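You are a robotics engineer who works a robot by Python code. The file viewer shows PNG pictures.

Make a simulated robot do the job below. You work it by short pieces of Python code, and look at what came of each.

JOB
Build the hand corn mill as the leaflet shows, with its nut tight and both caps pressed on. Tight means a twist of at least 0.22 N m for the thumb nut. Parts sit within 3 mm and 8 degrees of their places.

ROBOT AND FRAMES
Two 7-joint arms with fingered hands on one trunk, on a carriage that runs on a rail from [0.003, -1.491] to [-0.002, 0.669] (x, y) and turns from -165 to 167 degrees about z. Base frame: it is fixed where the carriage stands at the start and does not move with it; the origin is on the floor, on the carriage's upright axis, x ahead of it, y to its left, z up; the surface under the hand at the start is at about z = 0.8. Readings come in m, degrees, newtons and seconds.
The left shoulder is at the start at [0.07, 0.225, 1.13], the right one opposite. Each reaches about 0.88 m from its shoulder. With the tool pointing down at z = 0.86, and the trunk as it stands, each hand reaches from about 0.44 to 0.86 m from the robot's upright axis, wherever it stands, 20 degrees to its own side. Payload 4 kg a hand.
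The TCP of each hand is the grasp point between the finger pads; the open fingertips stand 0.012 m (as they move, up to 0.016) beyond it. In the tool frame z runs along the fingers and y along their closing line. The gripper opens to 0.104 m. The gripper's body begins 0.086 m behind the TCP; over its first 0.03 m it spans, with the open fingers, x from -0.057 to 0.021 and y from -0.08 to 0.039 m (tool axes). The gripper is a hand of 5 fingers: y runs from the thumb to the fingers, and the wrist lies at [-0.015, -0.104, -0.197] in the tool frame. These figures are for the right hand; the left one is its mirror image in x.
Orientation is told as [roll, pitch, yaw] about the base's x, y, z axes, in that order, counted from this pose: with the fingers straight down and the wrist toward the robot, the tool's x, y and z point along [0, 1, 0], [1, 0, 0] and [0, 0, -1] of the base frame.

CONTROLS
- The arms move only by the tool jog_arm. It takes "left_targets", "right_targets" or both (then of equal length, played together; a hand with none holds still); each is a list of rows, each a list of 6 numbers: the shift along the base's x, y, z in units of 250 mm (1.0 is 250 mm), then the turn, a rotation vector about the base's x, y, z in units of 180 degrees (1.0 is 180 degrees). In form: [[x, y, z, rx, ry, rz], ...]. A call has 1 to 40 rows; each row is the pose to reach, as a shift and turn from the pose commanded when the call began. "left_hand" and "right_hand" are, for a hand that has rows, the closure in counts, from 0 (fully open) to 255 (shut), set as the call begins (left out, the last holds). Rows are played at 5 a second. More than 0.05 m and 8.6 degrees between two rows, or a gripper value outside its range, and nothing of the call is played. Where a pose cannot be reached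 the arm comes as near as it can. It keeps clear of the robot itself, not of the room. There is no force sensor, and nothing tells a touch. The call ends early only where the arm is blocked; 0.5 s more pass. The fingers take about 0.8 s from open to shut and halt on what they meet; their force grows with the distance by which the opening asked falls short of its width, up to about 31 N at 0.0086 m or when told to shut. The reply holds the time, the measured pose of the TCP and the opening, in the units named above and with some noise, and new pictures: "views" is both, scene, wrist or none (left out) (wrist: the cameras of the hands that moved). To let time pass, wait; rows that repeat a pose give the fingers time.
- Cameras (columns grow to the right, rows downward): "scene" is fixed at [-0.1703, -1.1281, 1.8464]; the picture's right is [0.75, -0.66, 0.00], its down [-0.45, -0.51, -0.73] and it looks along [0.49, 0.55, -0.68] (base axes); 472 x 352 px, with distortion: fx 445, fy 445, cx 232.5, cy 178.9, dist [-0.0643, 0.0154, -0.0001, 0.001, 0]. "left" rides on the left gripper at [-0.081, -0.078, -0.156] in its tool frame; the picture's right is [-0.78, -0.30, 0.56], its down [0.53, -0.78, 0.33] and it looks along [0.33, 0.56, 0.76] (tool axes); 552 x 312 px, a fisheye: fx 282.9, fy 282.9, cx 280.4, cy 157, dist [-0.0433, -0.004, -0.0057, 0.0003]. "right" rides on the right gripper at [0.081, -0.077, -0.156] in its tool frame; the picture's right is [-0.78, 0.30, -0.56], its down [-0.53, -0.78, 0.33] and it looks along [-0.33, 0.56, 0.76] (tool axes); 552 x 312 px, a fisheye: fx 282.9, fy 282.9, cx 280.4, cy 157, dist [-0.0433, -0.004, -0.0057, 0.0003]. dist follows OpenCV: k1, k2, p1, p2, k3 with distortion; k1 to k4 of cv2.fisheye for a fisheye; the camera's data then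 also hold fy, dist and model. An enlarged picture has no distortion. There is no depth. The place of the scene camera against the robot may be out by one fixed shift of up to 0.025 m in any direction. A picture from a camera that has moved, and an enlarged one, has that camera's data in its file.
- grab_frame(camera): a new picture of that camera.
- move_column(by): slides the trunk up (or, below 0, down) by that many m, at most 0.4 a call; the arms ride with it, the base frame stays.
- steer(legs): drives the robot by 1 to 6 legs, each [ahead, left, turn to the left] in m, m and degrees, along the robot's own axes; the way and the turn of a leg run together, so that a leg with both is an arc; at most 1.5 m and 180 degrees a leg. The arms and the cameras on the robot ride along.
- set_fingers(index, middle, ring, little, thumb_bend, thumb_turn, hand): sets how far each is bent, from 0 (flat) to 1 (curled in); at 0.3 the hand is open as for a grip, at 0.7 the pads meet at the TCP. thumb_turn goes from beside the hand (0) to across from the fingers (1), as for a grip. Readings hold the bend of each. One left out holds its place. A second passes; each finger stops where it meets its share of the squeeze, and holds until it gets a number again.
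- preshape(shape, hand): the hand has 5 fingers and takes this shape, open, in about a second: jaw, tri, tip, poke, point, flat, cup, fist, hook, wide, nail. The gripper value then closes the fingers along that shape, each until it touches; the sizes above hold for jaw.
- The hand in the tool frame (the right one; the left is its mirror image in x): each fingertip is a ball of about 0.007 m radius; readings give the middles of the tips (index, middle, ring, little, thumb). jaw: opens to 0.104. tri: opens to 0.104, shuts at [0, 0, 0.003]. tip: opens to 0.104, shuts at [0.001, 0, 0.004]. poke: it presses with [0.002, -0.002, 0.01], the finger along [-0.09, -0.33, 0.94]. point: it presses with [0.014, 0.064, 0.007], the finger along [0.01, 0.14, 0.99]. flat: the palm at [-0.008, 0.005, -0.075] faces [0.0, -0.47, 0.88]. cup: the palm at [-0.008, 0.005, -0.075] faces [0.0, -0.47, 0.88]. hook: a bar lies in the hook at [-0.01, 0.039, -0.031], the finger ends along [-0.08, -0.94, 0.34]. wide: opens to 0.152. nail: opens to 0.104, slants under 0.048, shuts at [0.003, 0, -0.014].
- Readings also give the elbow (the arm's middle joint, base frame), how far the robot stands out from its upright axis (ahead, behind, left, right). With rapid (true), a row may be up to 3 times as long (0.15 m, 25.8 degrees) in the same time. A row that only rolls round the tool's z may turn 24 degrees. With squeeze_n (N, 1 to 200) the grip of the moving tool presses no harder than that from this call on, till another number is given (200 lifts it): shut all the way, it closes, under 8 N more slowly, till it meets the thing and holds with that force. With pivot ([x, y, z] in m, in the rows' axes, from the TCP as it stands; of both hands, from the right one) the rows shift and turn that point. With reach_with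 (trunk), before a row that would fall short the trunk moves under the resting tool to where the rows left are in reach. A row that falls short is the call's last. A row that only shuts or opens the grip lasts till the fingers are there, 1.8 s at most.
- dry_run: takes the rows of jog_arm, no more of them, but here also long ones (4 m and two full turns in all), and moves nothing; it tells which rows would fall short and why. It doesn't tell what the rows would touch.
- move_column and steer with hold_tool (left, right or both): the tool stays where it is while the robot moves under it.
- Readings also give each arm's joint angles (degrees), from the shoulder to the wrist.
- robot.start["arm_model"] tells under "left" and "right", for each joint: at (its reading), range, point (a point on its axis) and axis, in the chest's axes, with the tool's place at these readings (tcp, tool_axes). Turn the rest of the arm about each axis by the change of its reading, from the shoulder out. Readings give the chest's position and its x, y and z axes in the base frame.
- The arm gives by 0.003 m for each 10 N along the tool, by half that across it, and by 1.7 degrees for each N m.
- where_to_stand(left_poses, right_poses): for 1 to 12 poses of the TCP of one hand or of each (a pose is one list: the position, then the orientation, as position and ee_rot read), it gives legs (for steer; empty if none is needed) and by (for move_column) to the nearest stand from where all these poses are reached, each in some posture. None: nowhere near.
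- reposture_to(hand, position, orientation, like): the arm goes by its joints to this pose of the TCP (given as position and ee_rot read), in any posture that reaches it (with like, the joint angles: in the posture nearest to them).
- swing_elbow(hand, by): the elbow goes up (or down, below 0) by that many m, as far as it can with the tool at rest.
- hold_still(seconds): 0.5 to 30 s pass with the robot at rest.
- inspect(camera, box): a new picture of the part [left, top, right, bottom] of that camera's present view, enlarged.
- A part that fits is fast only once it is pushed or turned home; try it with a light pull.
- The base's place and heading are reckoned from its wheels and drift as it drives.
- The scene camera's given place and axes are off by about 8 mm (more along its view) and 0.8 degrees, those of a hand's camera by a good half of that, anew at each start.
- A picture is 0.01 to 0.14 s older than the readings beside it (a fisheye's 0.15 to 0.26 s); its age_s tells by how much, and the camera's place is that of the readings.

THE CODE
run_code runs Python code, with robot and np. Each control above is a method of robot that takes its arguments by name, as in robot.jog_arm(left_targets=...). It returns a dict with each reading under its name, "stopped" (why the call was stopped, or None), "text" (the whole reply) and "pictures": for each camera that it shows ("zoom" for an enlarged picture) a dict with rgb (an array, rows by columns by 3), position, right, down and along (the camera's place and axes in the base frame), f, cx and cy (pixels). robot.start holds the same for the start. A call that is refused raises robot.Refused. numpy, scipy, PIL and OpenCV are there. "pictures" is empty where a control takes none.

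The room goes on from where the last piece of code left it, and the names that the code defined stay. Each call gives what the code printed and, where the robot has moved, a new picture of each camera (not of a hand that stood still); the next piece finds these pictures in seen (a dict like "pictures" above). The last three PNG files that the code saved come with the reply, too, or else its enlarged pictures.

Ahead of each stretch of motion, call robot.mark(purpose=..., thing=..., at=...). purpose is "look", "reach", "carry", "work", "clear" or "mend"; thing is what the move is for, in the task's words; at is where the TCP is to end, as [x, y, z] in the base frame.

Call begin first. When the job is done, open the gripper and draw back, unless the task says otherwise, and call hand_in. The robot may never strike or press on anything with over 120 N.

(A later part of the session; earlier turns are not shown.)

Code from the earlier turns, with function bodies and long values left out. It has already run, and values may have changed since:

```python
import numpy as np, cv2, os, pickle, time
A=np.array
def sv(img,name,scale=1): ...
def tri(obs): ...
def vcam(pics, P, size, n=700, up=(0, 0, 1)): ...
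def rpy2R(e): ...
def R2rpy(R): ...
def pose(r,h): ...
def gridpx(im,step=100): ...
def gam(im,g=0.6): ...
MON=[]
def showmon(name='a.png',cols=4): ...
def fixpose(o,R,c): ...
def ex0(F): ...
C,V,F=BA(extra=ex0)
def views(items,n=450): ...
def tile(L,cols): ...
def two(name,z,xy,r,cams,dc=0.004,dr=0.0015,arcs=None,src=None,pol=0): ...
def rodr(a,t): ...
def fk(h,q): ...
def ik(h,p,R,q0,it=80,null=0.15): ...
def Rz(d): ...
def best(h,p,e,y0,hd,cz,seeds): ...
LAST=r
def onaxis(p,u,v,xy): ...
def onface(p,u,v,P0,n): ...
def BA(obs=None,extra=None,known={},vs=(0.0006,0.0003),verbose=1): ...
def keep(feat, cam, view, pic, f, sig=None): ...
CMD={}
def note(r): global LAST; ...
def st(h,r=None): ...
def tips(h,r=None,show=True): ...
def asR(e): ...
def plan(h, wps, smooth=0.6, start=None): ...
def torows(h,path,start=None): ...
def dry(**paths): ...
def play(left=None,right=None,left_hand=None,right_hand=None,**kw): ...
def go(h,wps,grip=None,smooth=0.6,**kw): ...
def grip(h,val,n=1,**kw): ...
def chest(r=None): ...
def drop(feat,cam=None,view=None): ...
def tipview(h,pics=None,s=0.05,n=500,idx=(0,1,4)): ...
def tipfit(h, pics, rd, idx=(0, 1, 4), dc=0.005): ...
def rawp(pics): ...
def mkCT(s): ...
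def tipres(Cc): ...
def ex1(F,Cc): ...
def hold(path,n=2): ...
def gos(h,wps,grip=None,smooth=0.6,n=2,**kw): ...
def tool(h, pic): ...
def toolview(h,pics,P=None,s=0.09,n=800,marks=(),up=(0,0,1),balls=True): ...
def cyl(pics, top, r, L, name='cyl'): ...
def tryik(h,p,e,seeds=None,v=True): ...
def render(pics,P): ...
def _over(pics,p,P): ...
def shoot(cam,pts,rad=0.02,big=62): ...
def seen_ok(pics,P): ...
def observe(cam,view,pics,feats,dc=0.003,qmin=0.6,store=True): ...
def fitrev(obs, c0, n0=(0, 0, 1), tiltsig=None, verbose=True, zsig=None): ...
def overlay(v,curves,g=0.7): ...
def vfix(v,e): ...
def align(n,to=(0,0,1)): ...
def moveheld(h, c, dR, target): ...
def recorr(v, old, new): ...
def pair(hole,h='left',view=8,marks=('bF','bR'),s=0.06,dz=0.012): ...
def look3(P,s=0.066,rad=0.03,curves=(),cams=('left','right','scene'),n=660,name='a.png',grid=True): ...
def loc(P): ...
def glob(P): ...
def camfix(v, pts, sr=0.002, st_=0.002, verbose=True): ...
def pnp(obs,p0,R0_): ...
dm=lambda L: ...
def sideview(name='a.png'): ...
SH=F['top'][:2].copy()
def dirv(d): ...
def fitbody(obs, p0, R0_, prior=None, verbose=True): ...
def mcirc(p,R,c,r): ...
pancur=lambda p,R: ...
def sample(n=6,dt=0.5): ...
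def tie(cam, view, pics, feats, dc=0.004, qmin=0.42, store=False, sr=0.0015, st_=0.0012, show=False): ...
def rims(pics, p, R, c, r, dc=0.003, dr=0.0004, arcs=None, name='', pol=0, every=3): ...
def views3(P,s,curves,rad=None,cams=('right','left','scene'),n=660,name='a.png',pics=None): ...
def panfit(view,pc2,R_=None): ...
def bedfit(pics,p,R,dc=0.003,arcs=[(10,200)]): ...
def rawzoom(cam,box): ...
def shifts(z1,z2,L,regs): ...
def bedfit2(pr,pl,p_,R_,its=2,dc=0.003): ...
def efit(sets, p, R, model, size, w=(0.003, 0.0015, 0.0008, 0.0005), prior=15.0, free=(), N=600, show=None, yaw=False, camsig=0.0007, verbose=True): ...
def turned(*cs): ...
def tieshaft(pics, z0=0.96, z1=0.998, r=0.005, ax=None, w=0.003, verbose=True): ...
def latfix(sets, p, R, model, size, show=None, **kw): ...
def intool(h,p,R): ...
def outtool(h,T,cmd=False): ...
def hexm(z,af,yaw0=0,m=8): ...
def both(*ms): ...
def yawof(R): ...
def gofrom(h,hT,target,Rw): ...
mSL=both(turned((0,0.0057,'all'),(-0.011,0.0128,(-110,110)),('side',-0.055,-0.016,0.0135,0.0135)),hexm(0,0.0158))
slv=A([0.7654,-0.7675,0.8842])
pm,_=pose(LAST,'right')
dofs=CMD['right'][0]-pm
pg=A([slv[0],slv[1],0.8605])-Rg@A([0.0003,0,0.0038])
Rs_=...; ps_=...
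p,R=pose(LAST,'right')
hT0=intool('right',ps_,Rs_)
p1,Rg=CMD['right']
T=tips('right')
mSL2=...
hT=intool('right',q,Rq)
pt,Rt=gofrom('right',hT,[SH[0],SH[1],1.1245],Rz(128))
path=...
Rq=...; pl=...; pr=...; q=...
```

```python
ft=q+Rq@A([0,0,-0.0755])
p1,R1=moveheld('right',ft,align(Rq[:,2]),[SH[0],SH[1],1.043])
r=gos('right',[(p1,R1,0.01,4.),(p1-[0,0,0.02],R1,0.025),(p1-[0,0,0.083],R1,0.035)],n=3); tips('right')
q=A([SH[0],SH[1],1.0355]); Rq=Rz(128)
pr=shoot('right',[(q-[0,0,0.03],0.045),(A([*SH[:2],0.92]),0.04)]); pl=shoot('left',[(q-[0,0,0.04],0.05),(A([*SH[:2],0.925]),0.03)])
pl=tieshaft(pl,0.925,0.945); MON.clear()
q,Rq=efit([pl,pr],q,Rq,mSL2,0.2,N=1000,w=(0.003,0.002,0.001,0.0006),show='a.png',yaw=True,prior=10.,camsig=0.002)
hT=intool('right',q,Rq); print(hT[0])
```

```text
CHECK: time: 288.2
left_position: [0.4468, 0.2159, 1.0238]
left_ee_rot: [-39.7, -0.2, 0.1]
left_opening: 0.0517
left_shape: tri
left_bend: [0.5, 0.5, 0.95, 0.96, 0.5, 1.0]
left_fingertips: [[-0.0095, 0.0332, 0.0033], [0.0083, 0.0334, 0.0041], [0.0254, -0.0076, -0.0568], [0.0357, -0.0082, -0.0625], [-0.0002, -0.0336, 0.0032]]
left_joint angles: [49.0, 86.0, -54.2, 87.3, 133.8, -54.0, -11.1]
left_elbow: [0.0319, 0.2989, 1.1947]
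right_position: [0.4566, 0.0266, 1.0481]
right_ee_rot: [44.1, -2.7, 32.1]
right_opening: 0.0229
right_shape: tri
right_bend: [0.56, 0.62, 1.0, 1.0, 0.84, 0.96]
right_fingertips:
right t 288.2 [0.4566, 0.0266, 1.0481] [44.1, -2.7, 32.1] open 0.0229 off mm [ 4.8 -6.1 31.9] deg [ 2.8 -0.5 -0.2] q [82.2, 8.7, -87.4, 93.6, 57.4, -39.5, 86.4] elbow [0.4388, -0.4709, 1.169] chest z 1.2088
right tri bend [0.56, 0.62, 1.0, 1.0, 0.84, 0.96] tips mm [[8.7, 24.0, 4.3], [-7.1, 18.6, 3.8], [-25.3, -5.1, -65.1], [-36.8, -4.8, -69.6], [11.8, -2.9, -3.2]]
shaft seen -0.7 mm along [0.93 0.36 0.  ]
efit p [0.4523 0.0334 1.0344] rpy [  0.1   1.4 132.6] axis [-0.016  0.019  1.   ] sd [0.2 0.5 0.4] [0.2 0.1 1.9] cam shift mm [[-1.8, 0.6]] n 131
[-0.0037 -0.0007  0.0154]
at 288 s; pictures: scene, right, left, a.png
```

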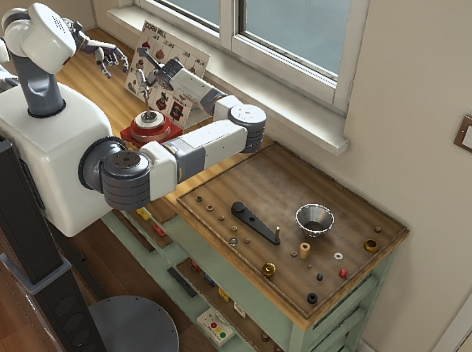

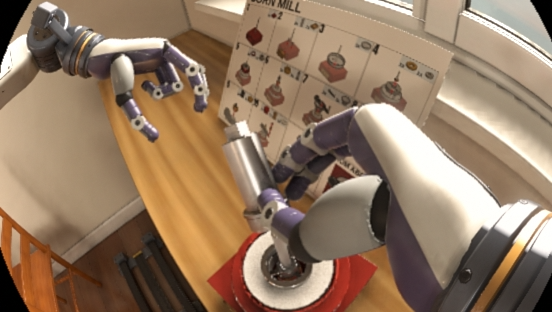

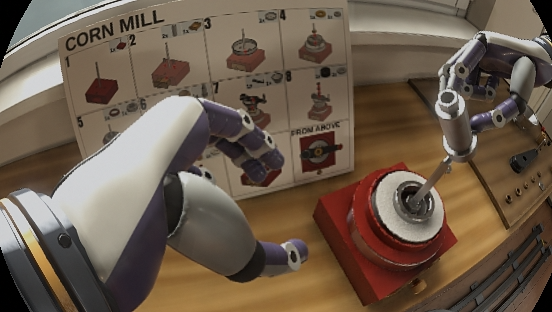

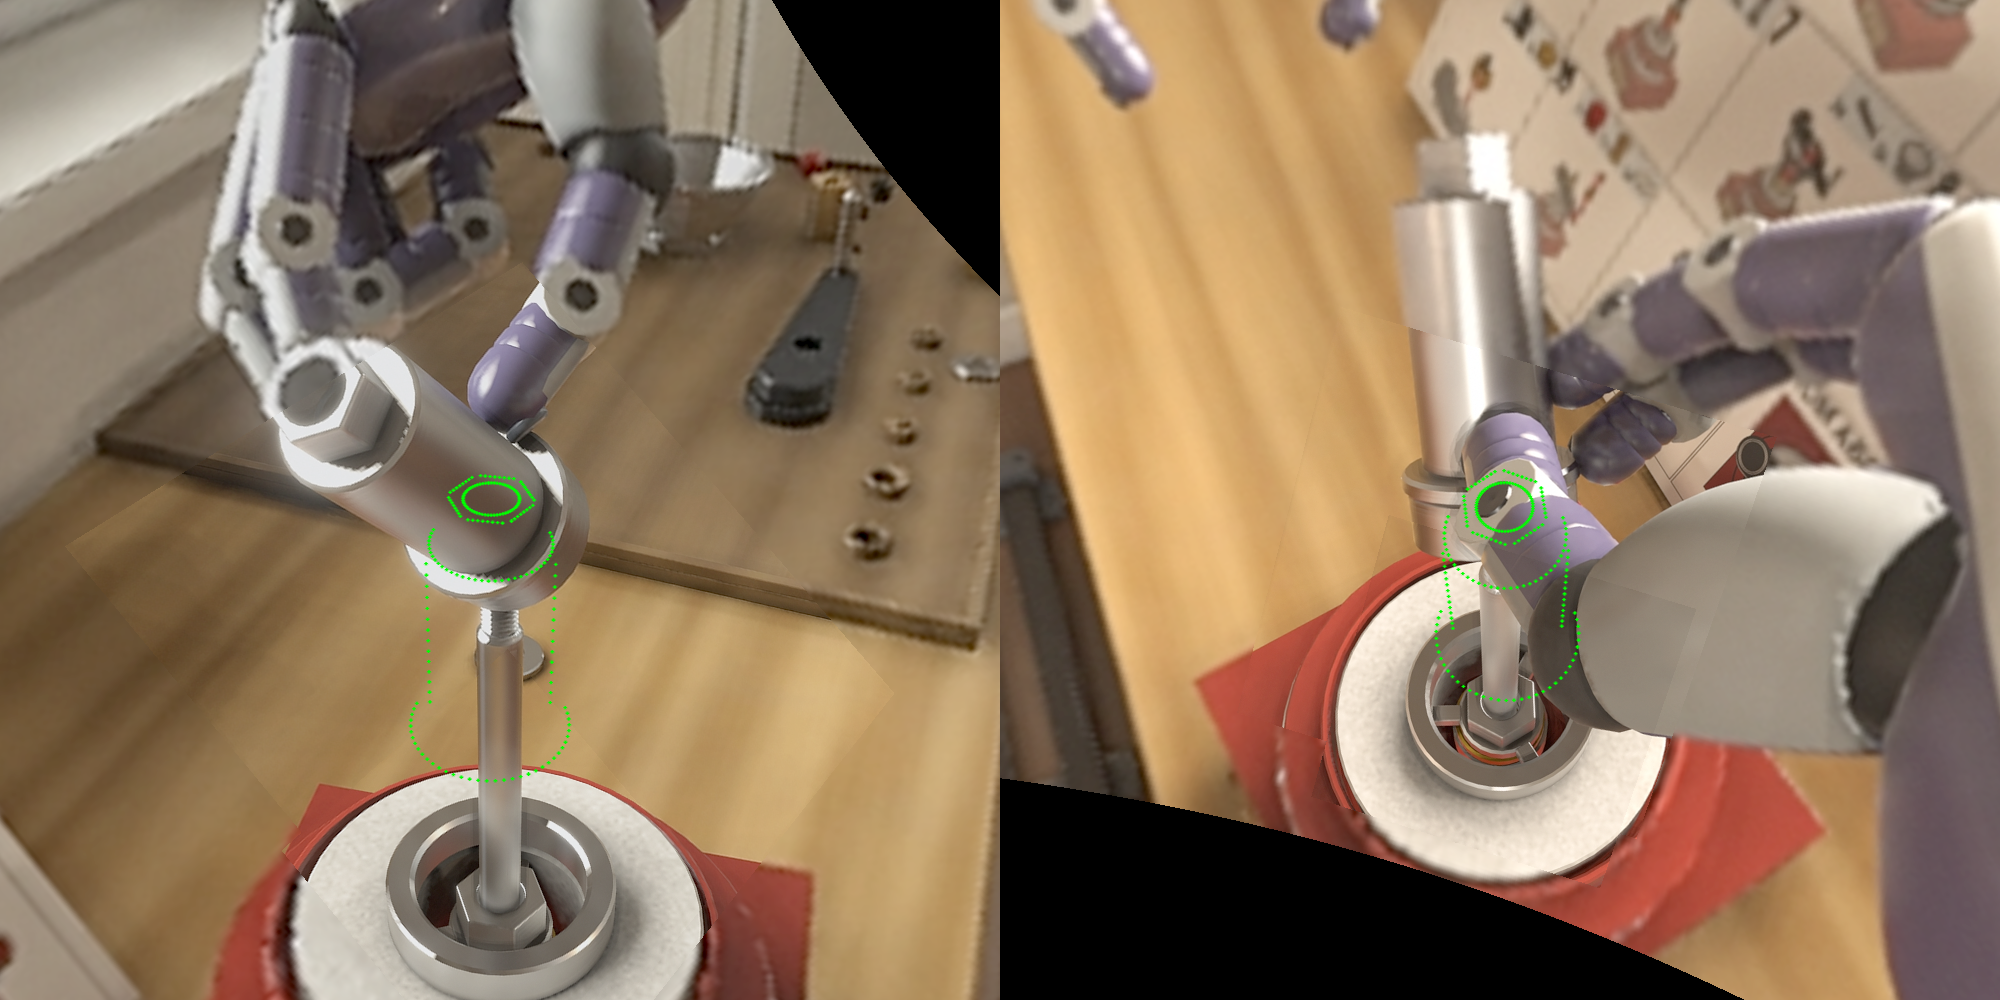

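```python
print(r['text'])
c_=A([0.455,0.045,1.05])
pl=shoot('left',[(c_,0.06)]); pr=shoot('right',[(c_,0.06)]); ps=shoot('scene',[(c_,0.06)])
vL=vcam(pl,c_,0.13,900); vR=vcam(pr,c_,0.13,900); vS=vcam(ps,c_,0.16,700)
sv(np.hstack([gridpx(gam(vL['rgb'],0.8)),gridpx(gam(vR['rgb'],0.8))]),'a.png'); sv(gridpx(gam(vS['rgb'],0.8)),'b.png')
```

```text
time: 288.2
left_position: [0.4468, 0.2159, 1.0238]
left_ee_rot: [-39.7, -0.2, 0.1]
left_opening: 0.0517
left_shape: tri
left_bend: [0.5, 0.5, 0.95, 0.96, 0.5, 1.0]
left_fingertips: [[-0.0095, 0.0332, 0.0033], [0.0083, 0.0334, 0.0041], [0.0254, -0.0076, -0.0568], [0.0357, -0.0082, -0.0625], [-0.0002, -0.0336, 0.0032]]
left_joint angles: [49.0, 86.0, -54.2, 87.3, 133.8, -54.0, -11.1]
left_elbow: [0.0319, 0.2989, 1.1947]
right_position: [0.4566, 0.0266, 1.0481]
right_ee_rot: [44.1, -2.7, 32.1]
right_opening: 0.0229
right_shape: tri
right_bend: [0.56, 0.62, 1.0, 1.0, 0.84, 0.96]
right_fingertips: [[0.0087, 0.024, 0.0043], [-0.0071, 0.0186, 0.0038], [-0.0253, -0.0051, -0.0651], [-0.0368, -0.0048, -0.0696], [0.0118, -0.0029, -0.0032]]
right_joint angles: [82.2, 8.7, -87.4, 93.6, 57.4, -39.5, 86.4]
right_elbow: [0.4388, -0.4709, 1.169]
right joints allow a turn about the tool's z of: [100.0, -20.0]
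trunk travel left (down, up): [-0.708, 0.232]
robot x, y, heading: [0.0032, -0.2709, 7.7]
stands out: [0.579, 0.317, 1.17, 1.441]
chest position: [-0.0022, -0.2783, 1.2088]
chest axes: [[0.9908, 0.1356, 0.0036], [-0.1356, 0.9908, 0.0042], [-0.003, -0.0046, 1.0]]
at 288 s; pictures: a.png, b.png
```

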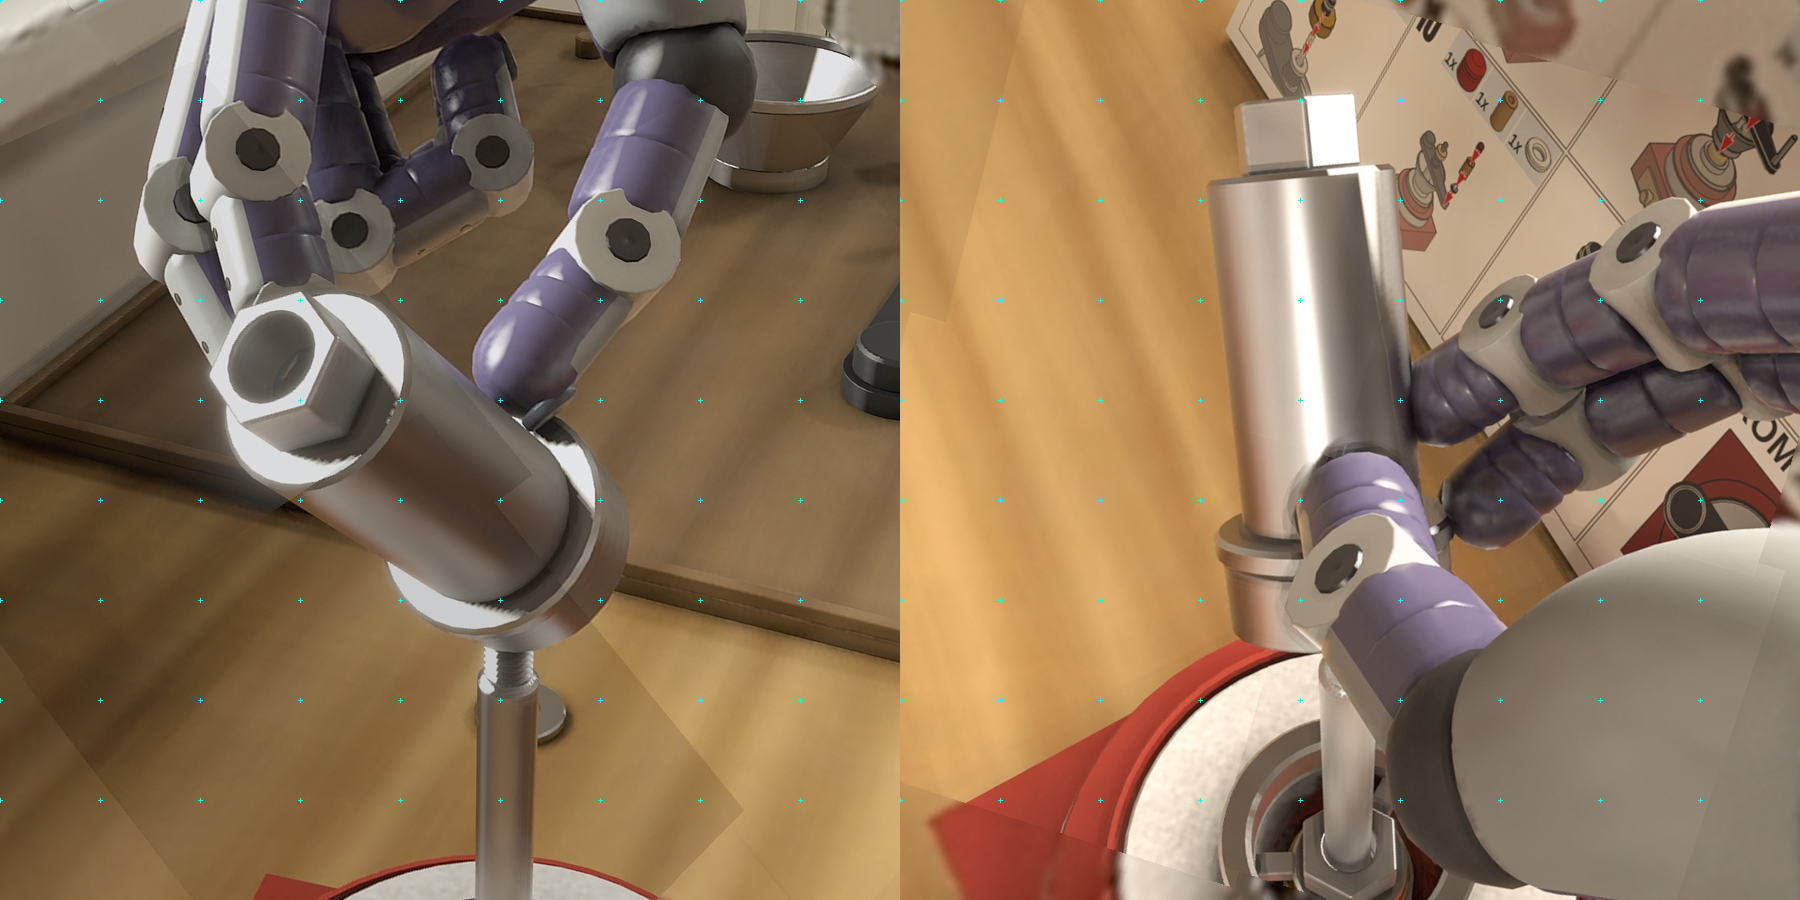

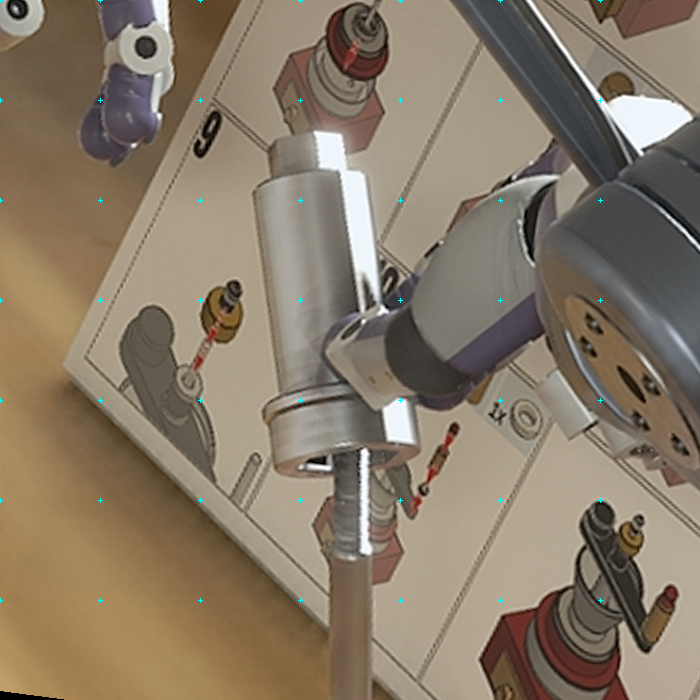

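```python
obs=[('pt',(0,0,0),vL,272,358),('pt',(0,0,0),vR,395,101),('pt',(0,0,0),vS,305,140),
('side',0.0135,vR,312,220),('side',0.0135,vR,338,490),('side',0.0135,vR,496,200),('side',0.0135,vR,512,350),
('side',0.0135,vL,300,502),('side',0.0135,vL,420,580),('side',0.0135,vL,430,340),('side',0.0135,vL,530,440),
('side',0.0135,vS,254,220),('side',0.0135,vS,281,370),('side',0.0135,vS,368,200),('side',0.0135,vS,378,270)]
P,e=tri([(vL,272,358),(vR,395,101),(vS,305,140)]); print(P,e)
n0=P-A([*SH[:2],1.035]); n0/=np.linalg.norm(n0)
q,Rq=fitbody(obs,P,align((0,0,1),n0))
best=None
for yw in (0,15,30,45):
    q2,R2=efit([pl,pr],q,Rq@Rz(yw),mSL2,0.17,N=900,w=(0.001,0.0007,0.0005),yaw=True,prior=15.,camsig=0.002,show='a.png' if yw==30 else None)
n=Rq[:,2]; pm,Rm=pose(LAST,'right'); T=A(LAST['right_fingertips'])
for nm,Pp in (('shaft tip',F['top']),('shaft -15',F['top']-[0,0,0.015]),('shaft -25',F['top']-[0,0,0.025]),('index',pm+Rm@T[0]),('middle',pm+Rm@T[1]),('thumb',pm+Rm@T[4])):
    e=Pp-q; a=e@n; print(nm,Pp.round(4),'along',round(a*1000,1),'radial',((e-a*n)*1000).round(1),round(np.linalg.norm(e-a*n)*1000,1))
print('azimuth',np.degrees(np.arctan2(n[1],n[0])),'tilt',np.degrees(np.arccos(n[2])))
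```

```text
[0.4629 0.0822 1.0832] [np.float64(1.03), np.float64(0.64), np.float64(1.32)]
p [0.4626 0.0816 1.0831] rpy [-41.4  10.7  -4.3] axis [0.188 0.649 0.737] sd [0.2 0.3 0.4] [11.3 40.2 43.1] res [-0.1 -1.  -0.4 -0.1 -0.3  1.6 -0.5  0.2 -0.2  0.3 -0.1 -0.2  0.3 -0.7  0.2 -1.1 -0.6 -0.6]
efit p [0.4629 0.0818 1.0825] rpy [-39.4  20.2   7. ] axis [0.187 0.662 0.726] sd [0.2 0.3 0.2] [0.2 0.8 0.9] cam shift mm [[-0.4, -0.6]] n 366
efit p [0.4633 0.0811 1.082 ] rpy [-38.1  22.8  10.2] axis [0.19  0.661 0.725] sd [0.2 0.3 0.2] [0.3 0.9 1. ] cam shift mm [[-0.9, -1.3]] n 388
efit p [0.4632 0.0812 1.0821] rpy [-37.9  23.   10.7] axis [0.189 0.661 0.726] sd [0.2 0.3 0.2] [0.3 0.9 1. ] cam shift mm [[-0.8, -1.2]] n 384
efit p [0.4629 0.0817 1.0825] rpy [-19.7  39.5  44.7] axis [0.187 0.661 0.726] sd [0.2 0.3 0.2] [0.3 1.1 1.3] cam shift mm [[-0.5, -0.6]] n 377
shaft tip [0.4499 0.0347 1.041 ] along -63.9 radial [-0.7 -5.4  4.9] 7.3
shaft -15 [0.4499 0.0347 1.026 ] along -74.9 radial [ 1.4  1.8 -1.9] 3.0
shaft -25 [0.4499 0.0347 1.016 ] along -82.3 radial [ 2.8  6.6 -6.5] 9.7
index [0.4719 0.0471 1.0522] along -43.4 radial [17.5 -6.3  1.1] 18.6
middle [0.4739 0.0346 1.0413] along -59.2 radial [22.5 -8.6  1.8] 24.1
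thumb [0.4504 0.0301 1.0585] along -53.9 radial [ -2.  -16.5  15. ] 22.4
azimuth 73.83385611448942 tilt 42.52099988527385
at 288 s; pictures: a.png
```

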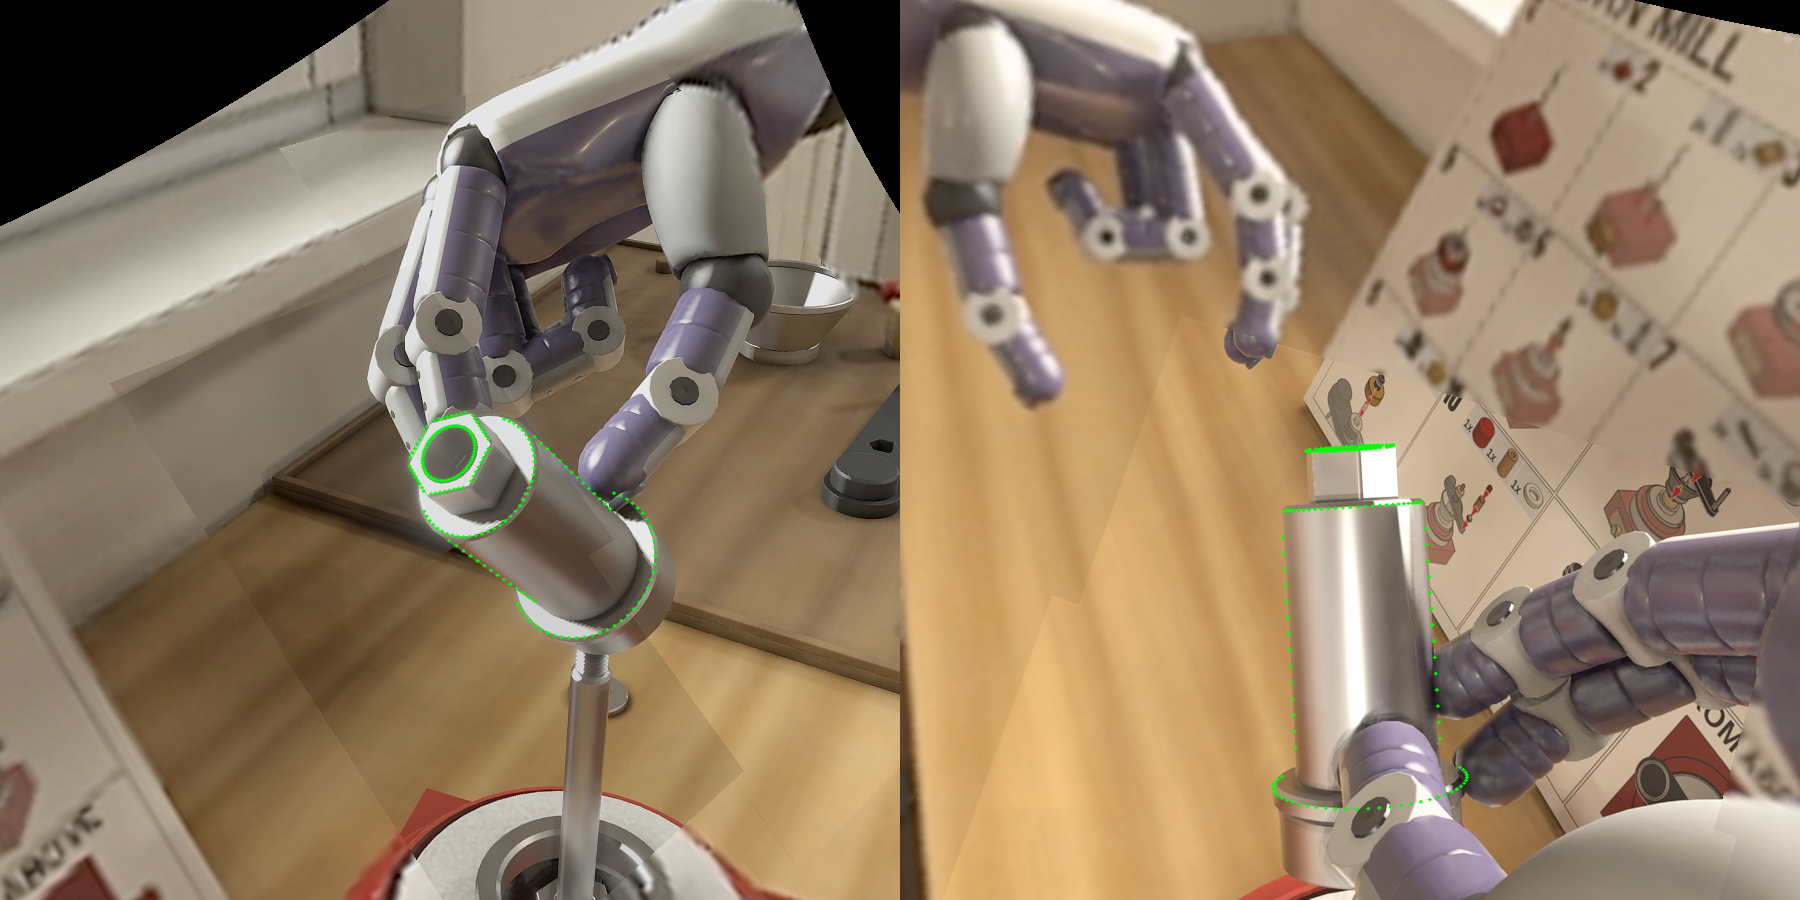

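```python
sT=A([0.4629,0.0817,1.0826]); n=A([0.187,0.661,0.726]); n/=np.linalg.norm(n)
for psi in (10,-5):
    Rup=rpy2R([-20,0,psi]); RL=align((0,0,1),n)@Rup
    pL_=sT-0.0215*n-RL@A([0,0,0.0035]); print(psi,pL_,R2rpy(RL))
    pre=pL_+0.045*n
    path=plan('left',[(pre,RL,0.1),(pL_,RL,0.1),(A([SH[0],SH[1],1.10]),Rup,0.1),(A([SH[0],SH[1],0.965]),Rup,0.1)])
    dry(left=path)
    Tl=A([[-0.009,0.027,0.004],[0.008,0.027,0.004],[0,-0.027,0.003]]); 
    Rt_=pm+A([[0.0087,0.024,0.0043],[0.008,0.032,-0.014],[-0.0071,0.0186,0.0038],[0.0118,-0.0029,-0.0032],[0.008,0.04,-0.036]])@Rm.T
    print((np.linalg.norm((pL_+Tl@RL.T)[:,None]-Rt_[None],axis=2)*1000).round(0))
print(CMD['right'][0],CMD['left'][0])
```

```text
10 [0.4592 0.0706 1.0686] [-60.428   17.4033   3.5491]
dry left 26 every row is in reach
[[27. 25. 41. 51. 39.]
 [27. 35. 40. 53. 54.]
 [49. 59. 62. 43. 75.]]
-5 [0.4595 0.0705 1.0686] [-62.906    7.3971  -7.9102]
dry left 26 every row is in reach
[[26. 20. 40. 48. 33.]
 [24. 29. 37. 51. 47.]
 [50. 62. 63. 47. 79.]]
[0.4518 0.0327 1.0162] [0.45 0.22 1.02]
at 288 s; pictures: scene
```

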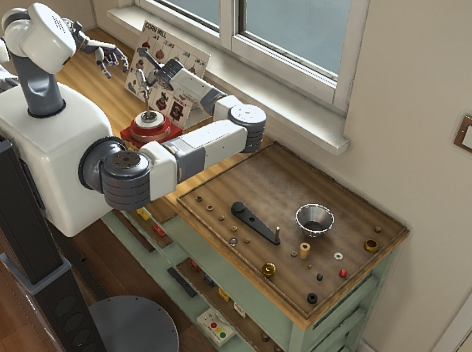

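```python
robot.mark(purpose='mend',thing='drive sleeve',at=pL_.tolist())
p0,R0r=CMD['right']; pa,_=pose(LAST,'right'); dv=pa-p0
r=note(robot.jog_arm(right_targets=torows('right',[(p0+dv*k,R0r) for k in (0.15,0.3,0.4,0.4)]))); CMD['right']=(p0+dv*0.4,R0r); st('right'); tips('right'); print(r['chest axes'])
pl=shoot('left',[(c_,0.06)]); pr=shoot('right',[(c_,0.06)])
q2,R2=efit([pl,pr],sT,R2,mSL2,0.17,N=900,w=(0.004,0.002,0.001,0.0006),yaw=True,prior=15.,camsig=0.002,show='a.png')
```

```text
right t 289.1 [0.4569, 0.0272, 1.0488] [43.3, -2.0, 32.0] open 0.0229 off mm [ 3.2 -3.1 19.9] deg [ 1.8 -0.3 -0.3] q [82.8, 8.5, -87.2, 93.6, 58.5, -40.6, 86.1] elbow [0.4406, -0.4719, 1.1688] chest z 1.2084
right tri bend [0.57, 0.63, 1.0, 1.0, 0.83, 0.97] tips mm [[9.0, 23.6, 4.8], [-6.6, 16.8, 2.9], [-25.3, -5.1, -65.1], [-36.8, -4.8, -69.6], [11.0, -4.4, -3.3]]
[[0.9907, 0.1357, 0.0019], [-0.1357, 0.9907, 0.0026], [-0.0016, -0.0028, 1.0]]
efit p [0.4629 0.082  1.0832] rpy [ 0.9 43.7 76.4] axis [0.178 0.668 0.723] sd [0.2 0.4 0.2] [0.3 0.9 0.9] cam shift mm [[-0.7, 0.3]] n 388
at 289 s; pictures: scene, a.png
```

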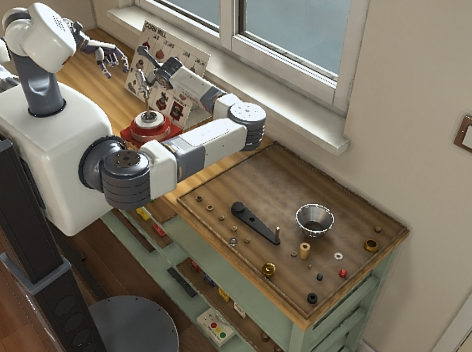

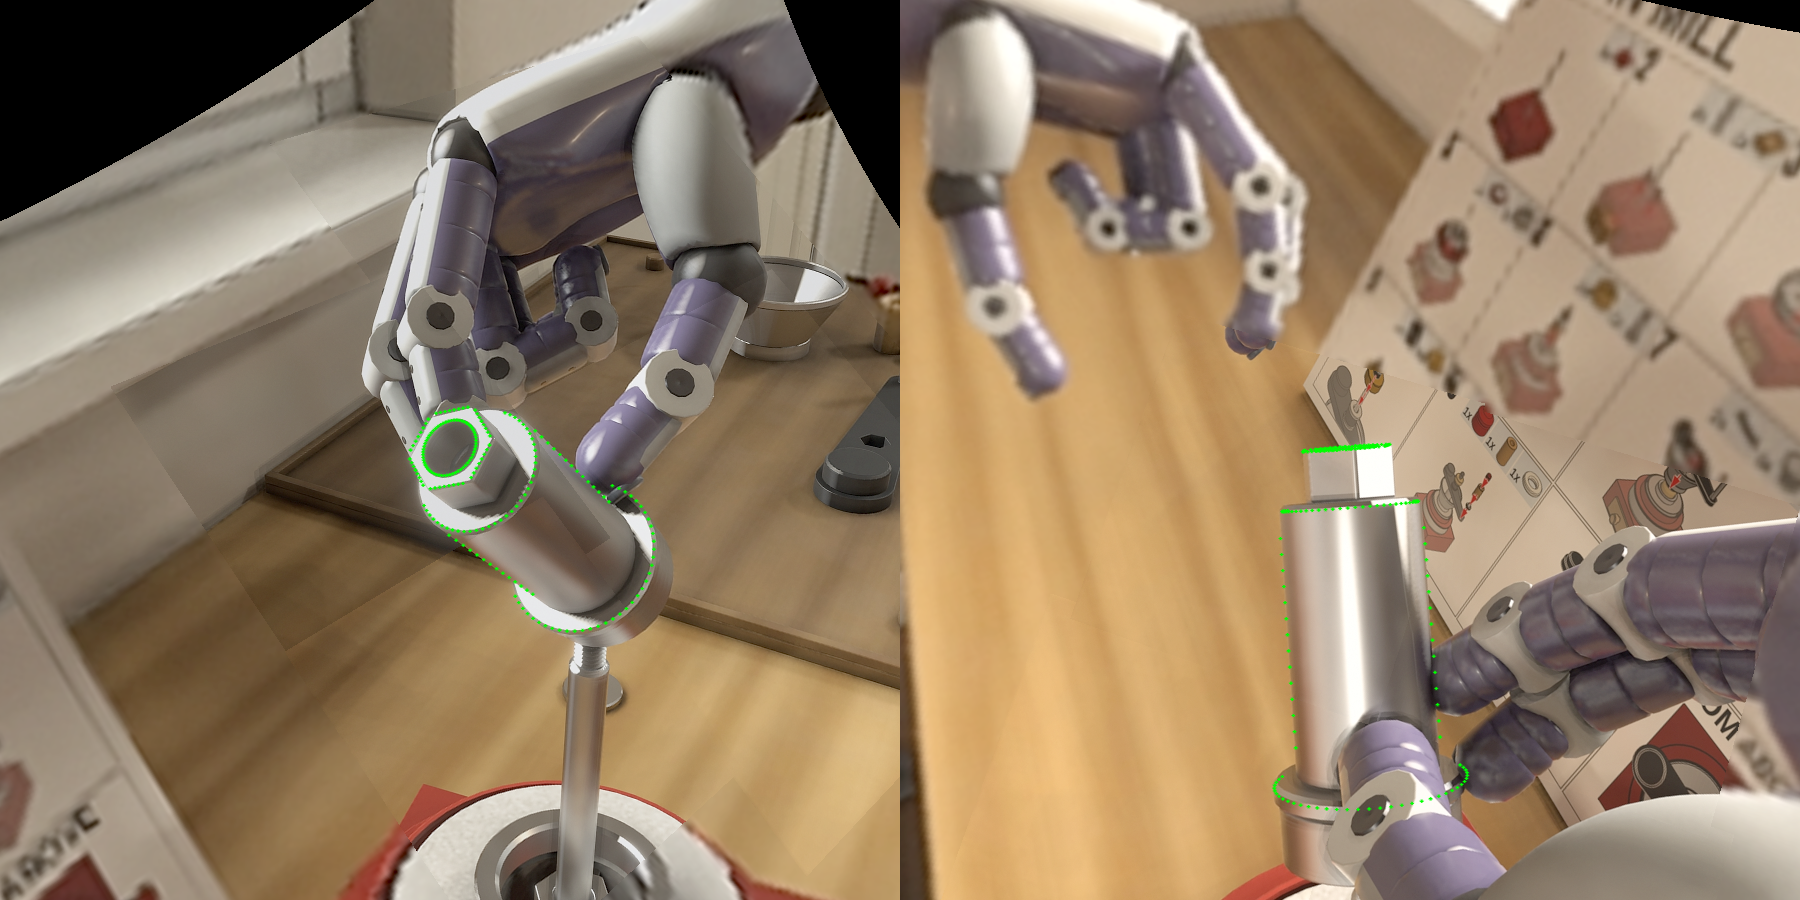

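```python
Rup=rpy2R([-20,0,10]); RL=align((0,0,1),n)@Rup; pL_=sT-0.0215*n-RL@A([0,0,0.0035]); pre=pL_+0.04*n
p0,R0r=CMD['right']; pa,_=pose(LAST,'right'); dv=pa-p0
pathL=hold(plan('left',[(pre+0.02*n+[0,0.02,0],RL,0.12),(pre,RL,0.06)]),3)
r=play(left=pathL,right=[(p0+dv*k,R0r) for k in (0.15,0.3,0.45,0.55,0.62)],left_hand=140); tips('right'); TL=tips('left')
pl=shoot('left',[(sT-0.03*n,0.055)]); pr=shoot('right',[(sT-0.02*n,0.06)])
q2,R2=efit([pl,pr],q2,R2,mSL2,0.17,N=900,w=(0.004,0.002,0.001,0.0006),yaw=True,prior=15.,camsig=0.002,show='a.png')
```

```text
CHECK: time: 293.4
left_position: [0.4664, 0.0963, 1.0989]
left_ee_rot: [-60.0, 17.4, 3.7]
left_opening: 0.0465
left_shape: tri
left_bend: [0.52, 0.52, 0.95, 0.96, 0.52, 1.0]
left_fingertips: [[-0.0085, 0.03, 0.0049], [0.0095, 0.0296, 0.0044], [0.0247, -0.0079, -0.0554], [0.037, -0.0071, -0.0623], [-0.0004, -0.0311, 0.0027]]
left_joint angles: [54.8, 79.7, -50.5, 97.9, 128.4, -58.0, 30.8]
left_elbow: [0.0659, 0.2979, 1.179]
right_position: [0.4581, 0.0273, 1.0521]
right_ee_rot: [42.6, -1.4, 32.1]
right_opening: 0.019
right_shape: tri
right_bend: [0.6, 0.64, 0.96, 0.97, 0.62, 0.98]
right_fingertips: [
left t 293.4 [0.4664, 0.0963, 1.0989] [-60.0, 17.4, 3.7] open 0.0465 off mm [-0.3 -0.7  1.2] deg [0.4 0.  0. ] q [54.8, 79.7, -50.5, 97.9, 128.4, -58.0, 30.8] elbow [0.0659, 0.2979, 1.179] chest z 1.2155
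right t 293.4 [0.4581, 0.0273, 1.0521] [42.6, -1.4, 32.1] open 0.019 off mm [ 2.4 -1.1 10.8] deg [ 0.8 -0.2 -0.2] q [82.9, 8.5, -87.2, 93.5, 58.9, -41.2, 85.7] elbow [0.4412, -0.4718, 1.1734] chest z 1.2155
right tri bend [0.6, 0.64, 0.96, 0.97, 0.62, 0.98] tips mm [[9.2, 19.0, 4.5], [-8.7, 16.2, 4.3], [-25.3, -7.7, -57.4], [-37.3, -7.0, -64.4], [7.8, -7.0, -0.1]]
left tri bend [0.52, 0.52, 0.95, 0.96, 0.52, 1.0] tips mm [[-8.5, 30.0, 4.9], [9.5, 29.6, 4.4], [24.7, -7.9, -55.4], [37.0, -7.1, -62.3], [-0.4, -31.1, 2.7]]
efit p [0.4626 0.081  1.0786] rpy [ 3.7 45.  80.6] axis [0.179 0.686 0.705] sd [0.1 0.6 1. ] [0.5 1.6 1.7] cam shift mm [[-2.3, -0.7]] n 227
at 293 s; pictures: scene, right, left, a.png
```

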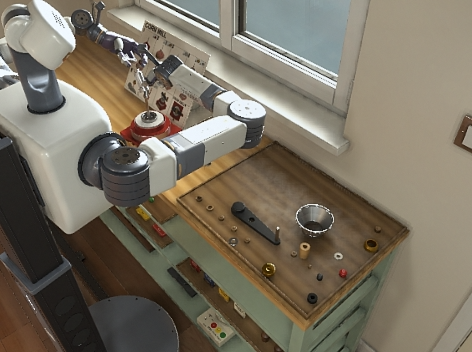

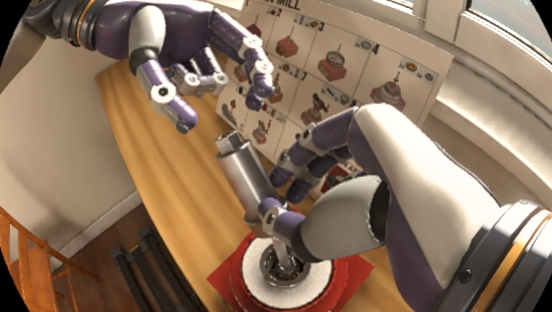

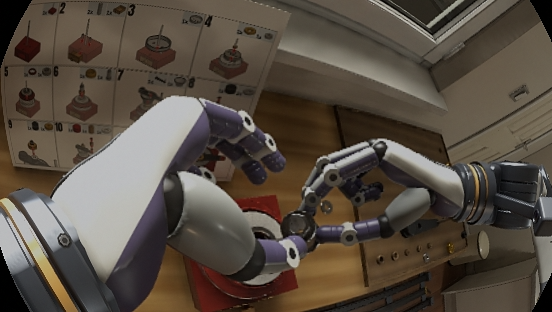

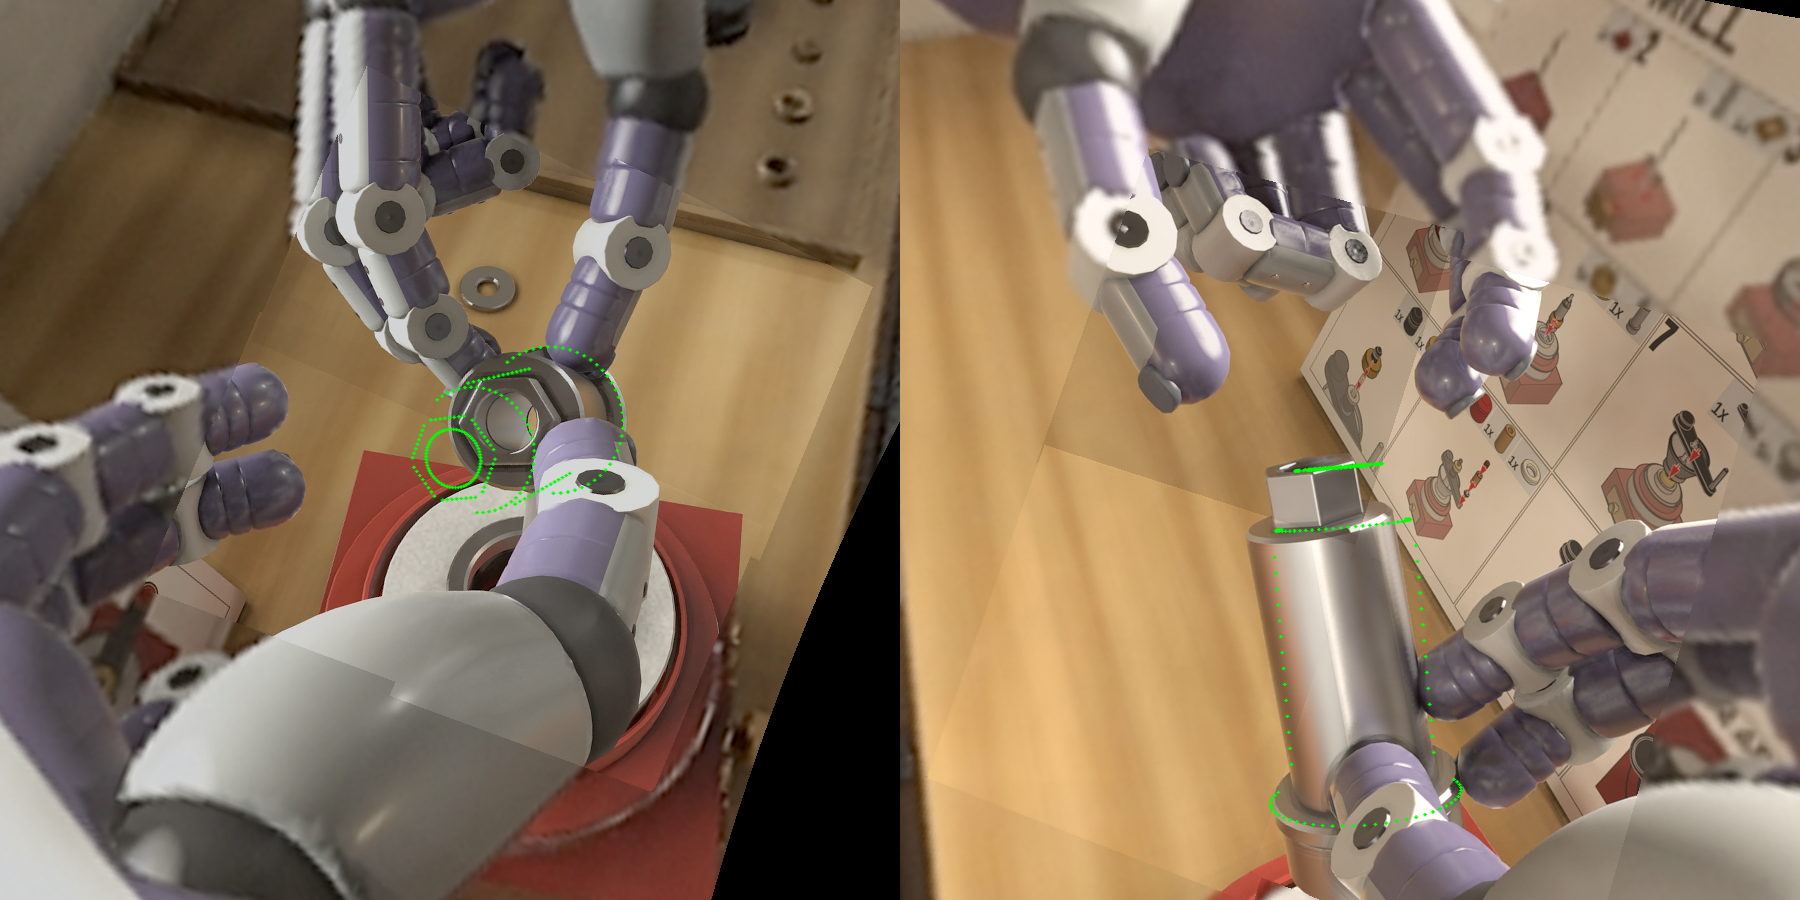

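```python
vL=vcam(pl,A([0.4629,0.082,1.0832]),0.17,900); vR=vcam(pr,A([0.4629,0.082,1.0832]),0.17,900)
P,e=tri([(vL,511,420),(vR,413,466)]); print(P,e)
n0=P-A([*SH[:2],1.033]); n0/=np.linalg.norm(n0); print(n0)
R3=align(R2[:,2],n0)@R2
q2,R2=efit([pl,pr],P,R3,mSL2,0.13,N=900,w=(0.002,0.0015,0.001,0.0006),yaw=True,prior=15.,camsig=0.001,show='a.png')
n=R2[:,2]; print('tilt',np.degrees(np.arccos(n[2])),'az',np.degrees(np.arctan2(n[1],n[0])))
pm,Rm=pose(LAST,'right'); T=A(LAST['right_fingertips'])
for nm,Pp in (('shaft tip',F['top']),('shaft -15',F['top']-[0,0,0.015]),('index',pm+Rm@T[0]),('middle',pm+Rm@T[1]),('thumb',pm+Rm@T[4])):
    e=Pp-q2; a=e@n; print(nm,Pp.round(4),'along',round(a*1000,1),'radial',((e-a*n)*1000).round(1),round(np.linalg.norm(e-a*n)*1000,1))
```

```text
[0.4532 0.0752 1.0883] [np.float64(0.07), np.float64(0.07)]
[0.0476 0.5894 0.8064]
efit p [0.454  0.0765 1.0896] rpy [-6.6 33.6 74. ] axis [0.041 0.561 0.827] sd [0.1 0.3 0.5] [0.1 0.6 0.9] cam shift mm [[-1.0, 1.7]] n 344
tilt 34.2156612809636 az 85.81314222145214
shaft tip [0.4499 0.0347 1.041 ] along -63.8 radial [-1.5 -6.   4.1] 7.4
shaft -15 [0.4499 0.0347 1.026 ] along -76.2 radial [-0.9  0.9 -0.6] 1.5
index [0.4689 0.0457 1.0555] along -44.9 radial [16.8 -5.7  3. ] 18.0
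middle [0.4739 0.0331 1.0434] along -61.7 radial [22.4 -8.9  4.9] 24.6
thumb [0.449  0.0283 1.0573] along -53.9 radial [ -2.7 -18.   12.3] 21.9
at 293 s; pictures: a.png
```

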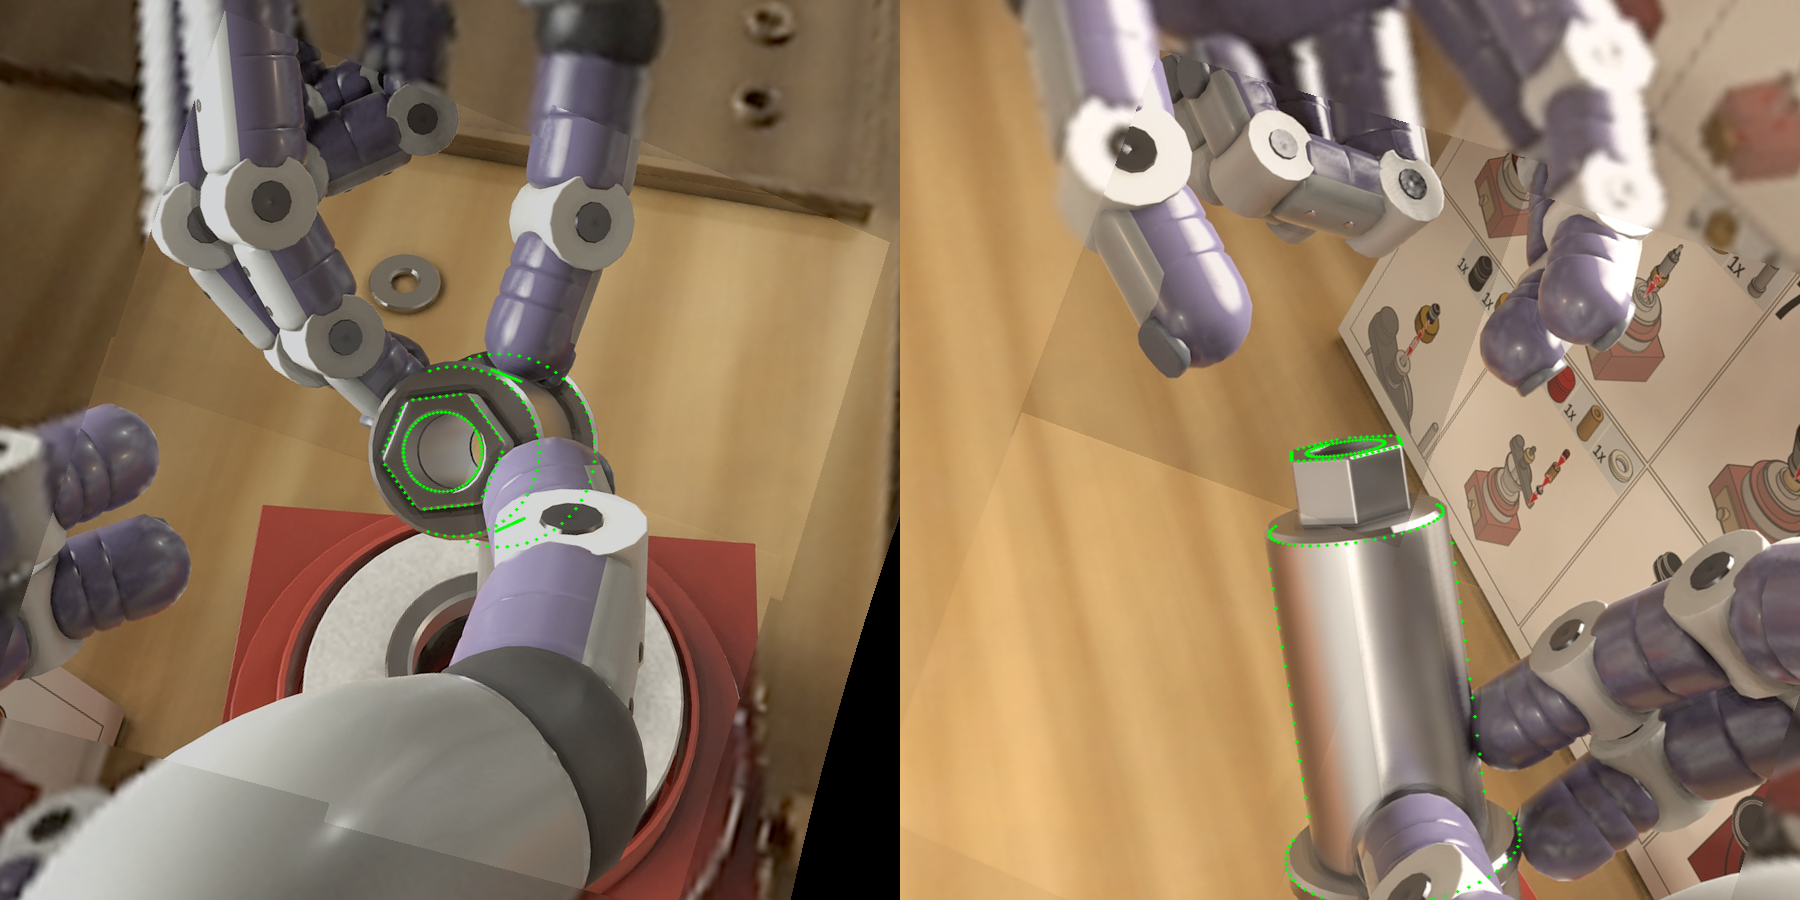

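```python
RL=align((0,0,1),n)@Rup; pm,_=pose(LAST,'left'); dofs=CMD['left'][0]-pm
pL_=q2-0.0235*n-RL@A([0,0,0.0038])+dofs; print(pL_,R2rpy(RL))
r=gos('left',[(pL_+0.032*n,RL,0.04,20.),(pL_,RL,0.035)],n=3); TL=tips('left'); st('right')
pl=shoot('left',[(q2-0.03*n,0.055)]); pr=shoot('right',[(q2-0.02*n,0.06)])
q3,R3=efit([pl,pr],q2,R2,mSL2,0.13,N=900,w=(0.003,0.002,0.001,0.0006),yaw=True,prior=5.,camsig=0.001,show='a.png')
p,R=pose(LAST,'left'); B=align((0,0,1),R3[:,2])@Rz(10); print('tips about the sleeve',((p+TL[[0,1,4]]@R.T-q3)@B*1000).round(1))
```

```text
[0.4532 0.0671 1.0712] [-53.3953   7.9213   7.6204]
left t 296.3 [0.4538, 0.0663, 1.0713] [-53.3, 7.9, 7.8] open 0.0465 off mm [ 0.6 -0.8  0.1] deg [ 0.1 -0.   0.2] q [49.9, 85.8, -52.5, 111.9, 119.9, -40.1, 31.5] elbow [0.0322, 0.3, 1.1976] chest z 1.2155
left tri bend [0.52, 0.52, 0.95, 0.96, 0.52, 1.0] tips mm [[-8.5, 30.0, 4.9], [9.5, 29.6, 4.4], [24.7, -7.9, -55.4], [37.0, -7.1, -62.3], [-0.4, -31.1, 2.7]]
right t 296.3 [0.4581, 0.0272, 1.0521] [42.7, -1.4, 32.0] open 0.019 off mm [ 2.4 -1.2 10.8] deg [ 0.9 -0.1 -0.3] q [82.9, 8.5, -87.2, 93.5, 58.9, -41.2, 85.7] elbow [0.4412, -0.4718, 1.1734] chest z 1.2155
efit p [0.4536 0.0766 1.0884] rpy [-6.7 34.  74. ] axis [0.041 0.566 0.823] sd [0.2 0.1 0.4] [0.1 0.6 0.9] cam shift mm [[-0.7, 0.6]] n 359
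tips about the sleeve [[ 31.2  -8.6 -21.6]
 [ 30.8   8.6 -27.2]
 [-29.9  -0.4 -22.4]]
at 296 s; pictures: scene, left, a.png
```

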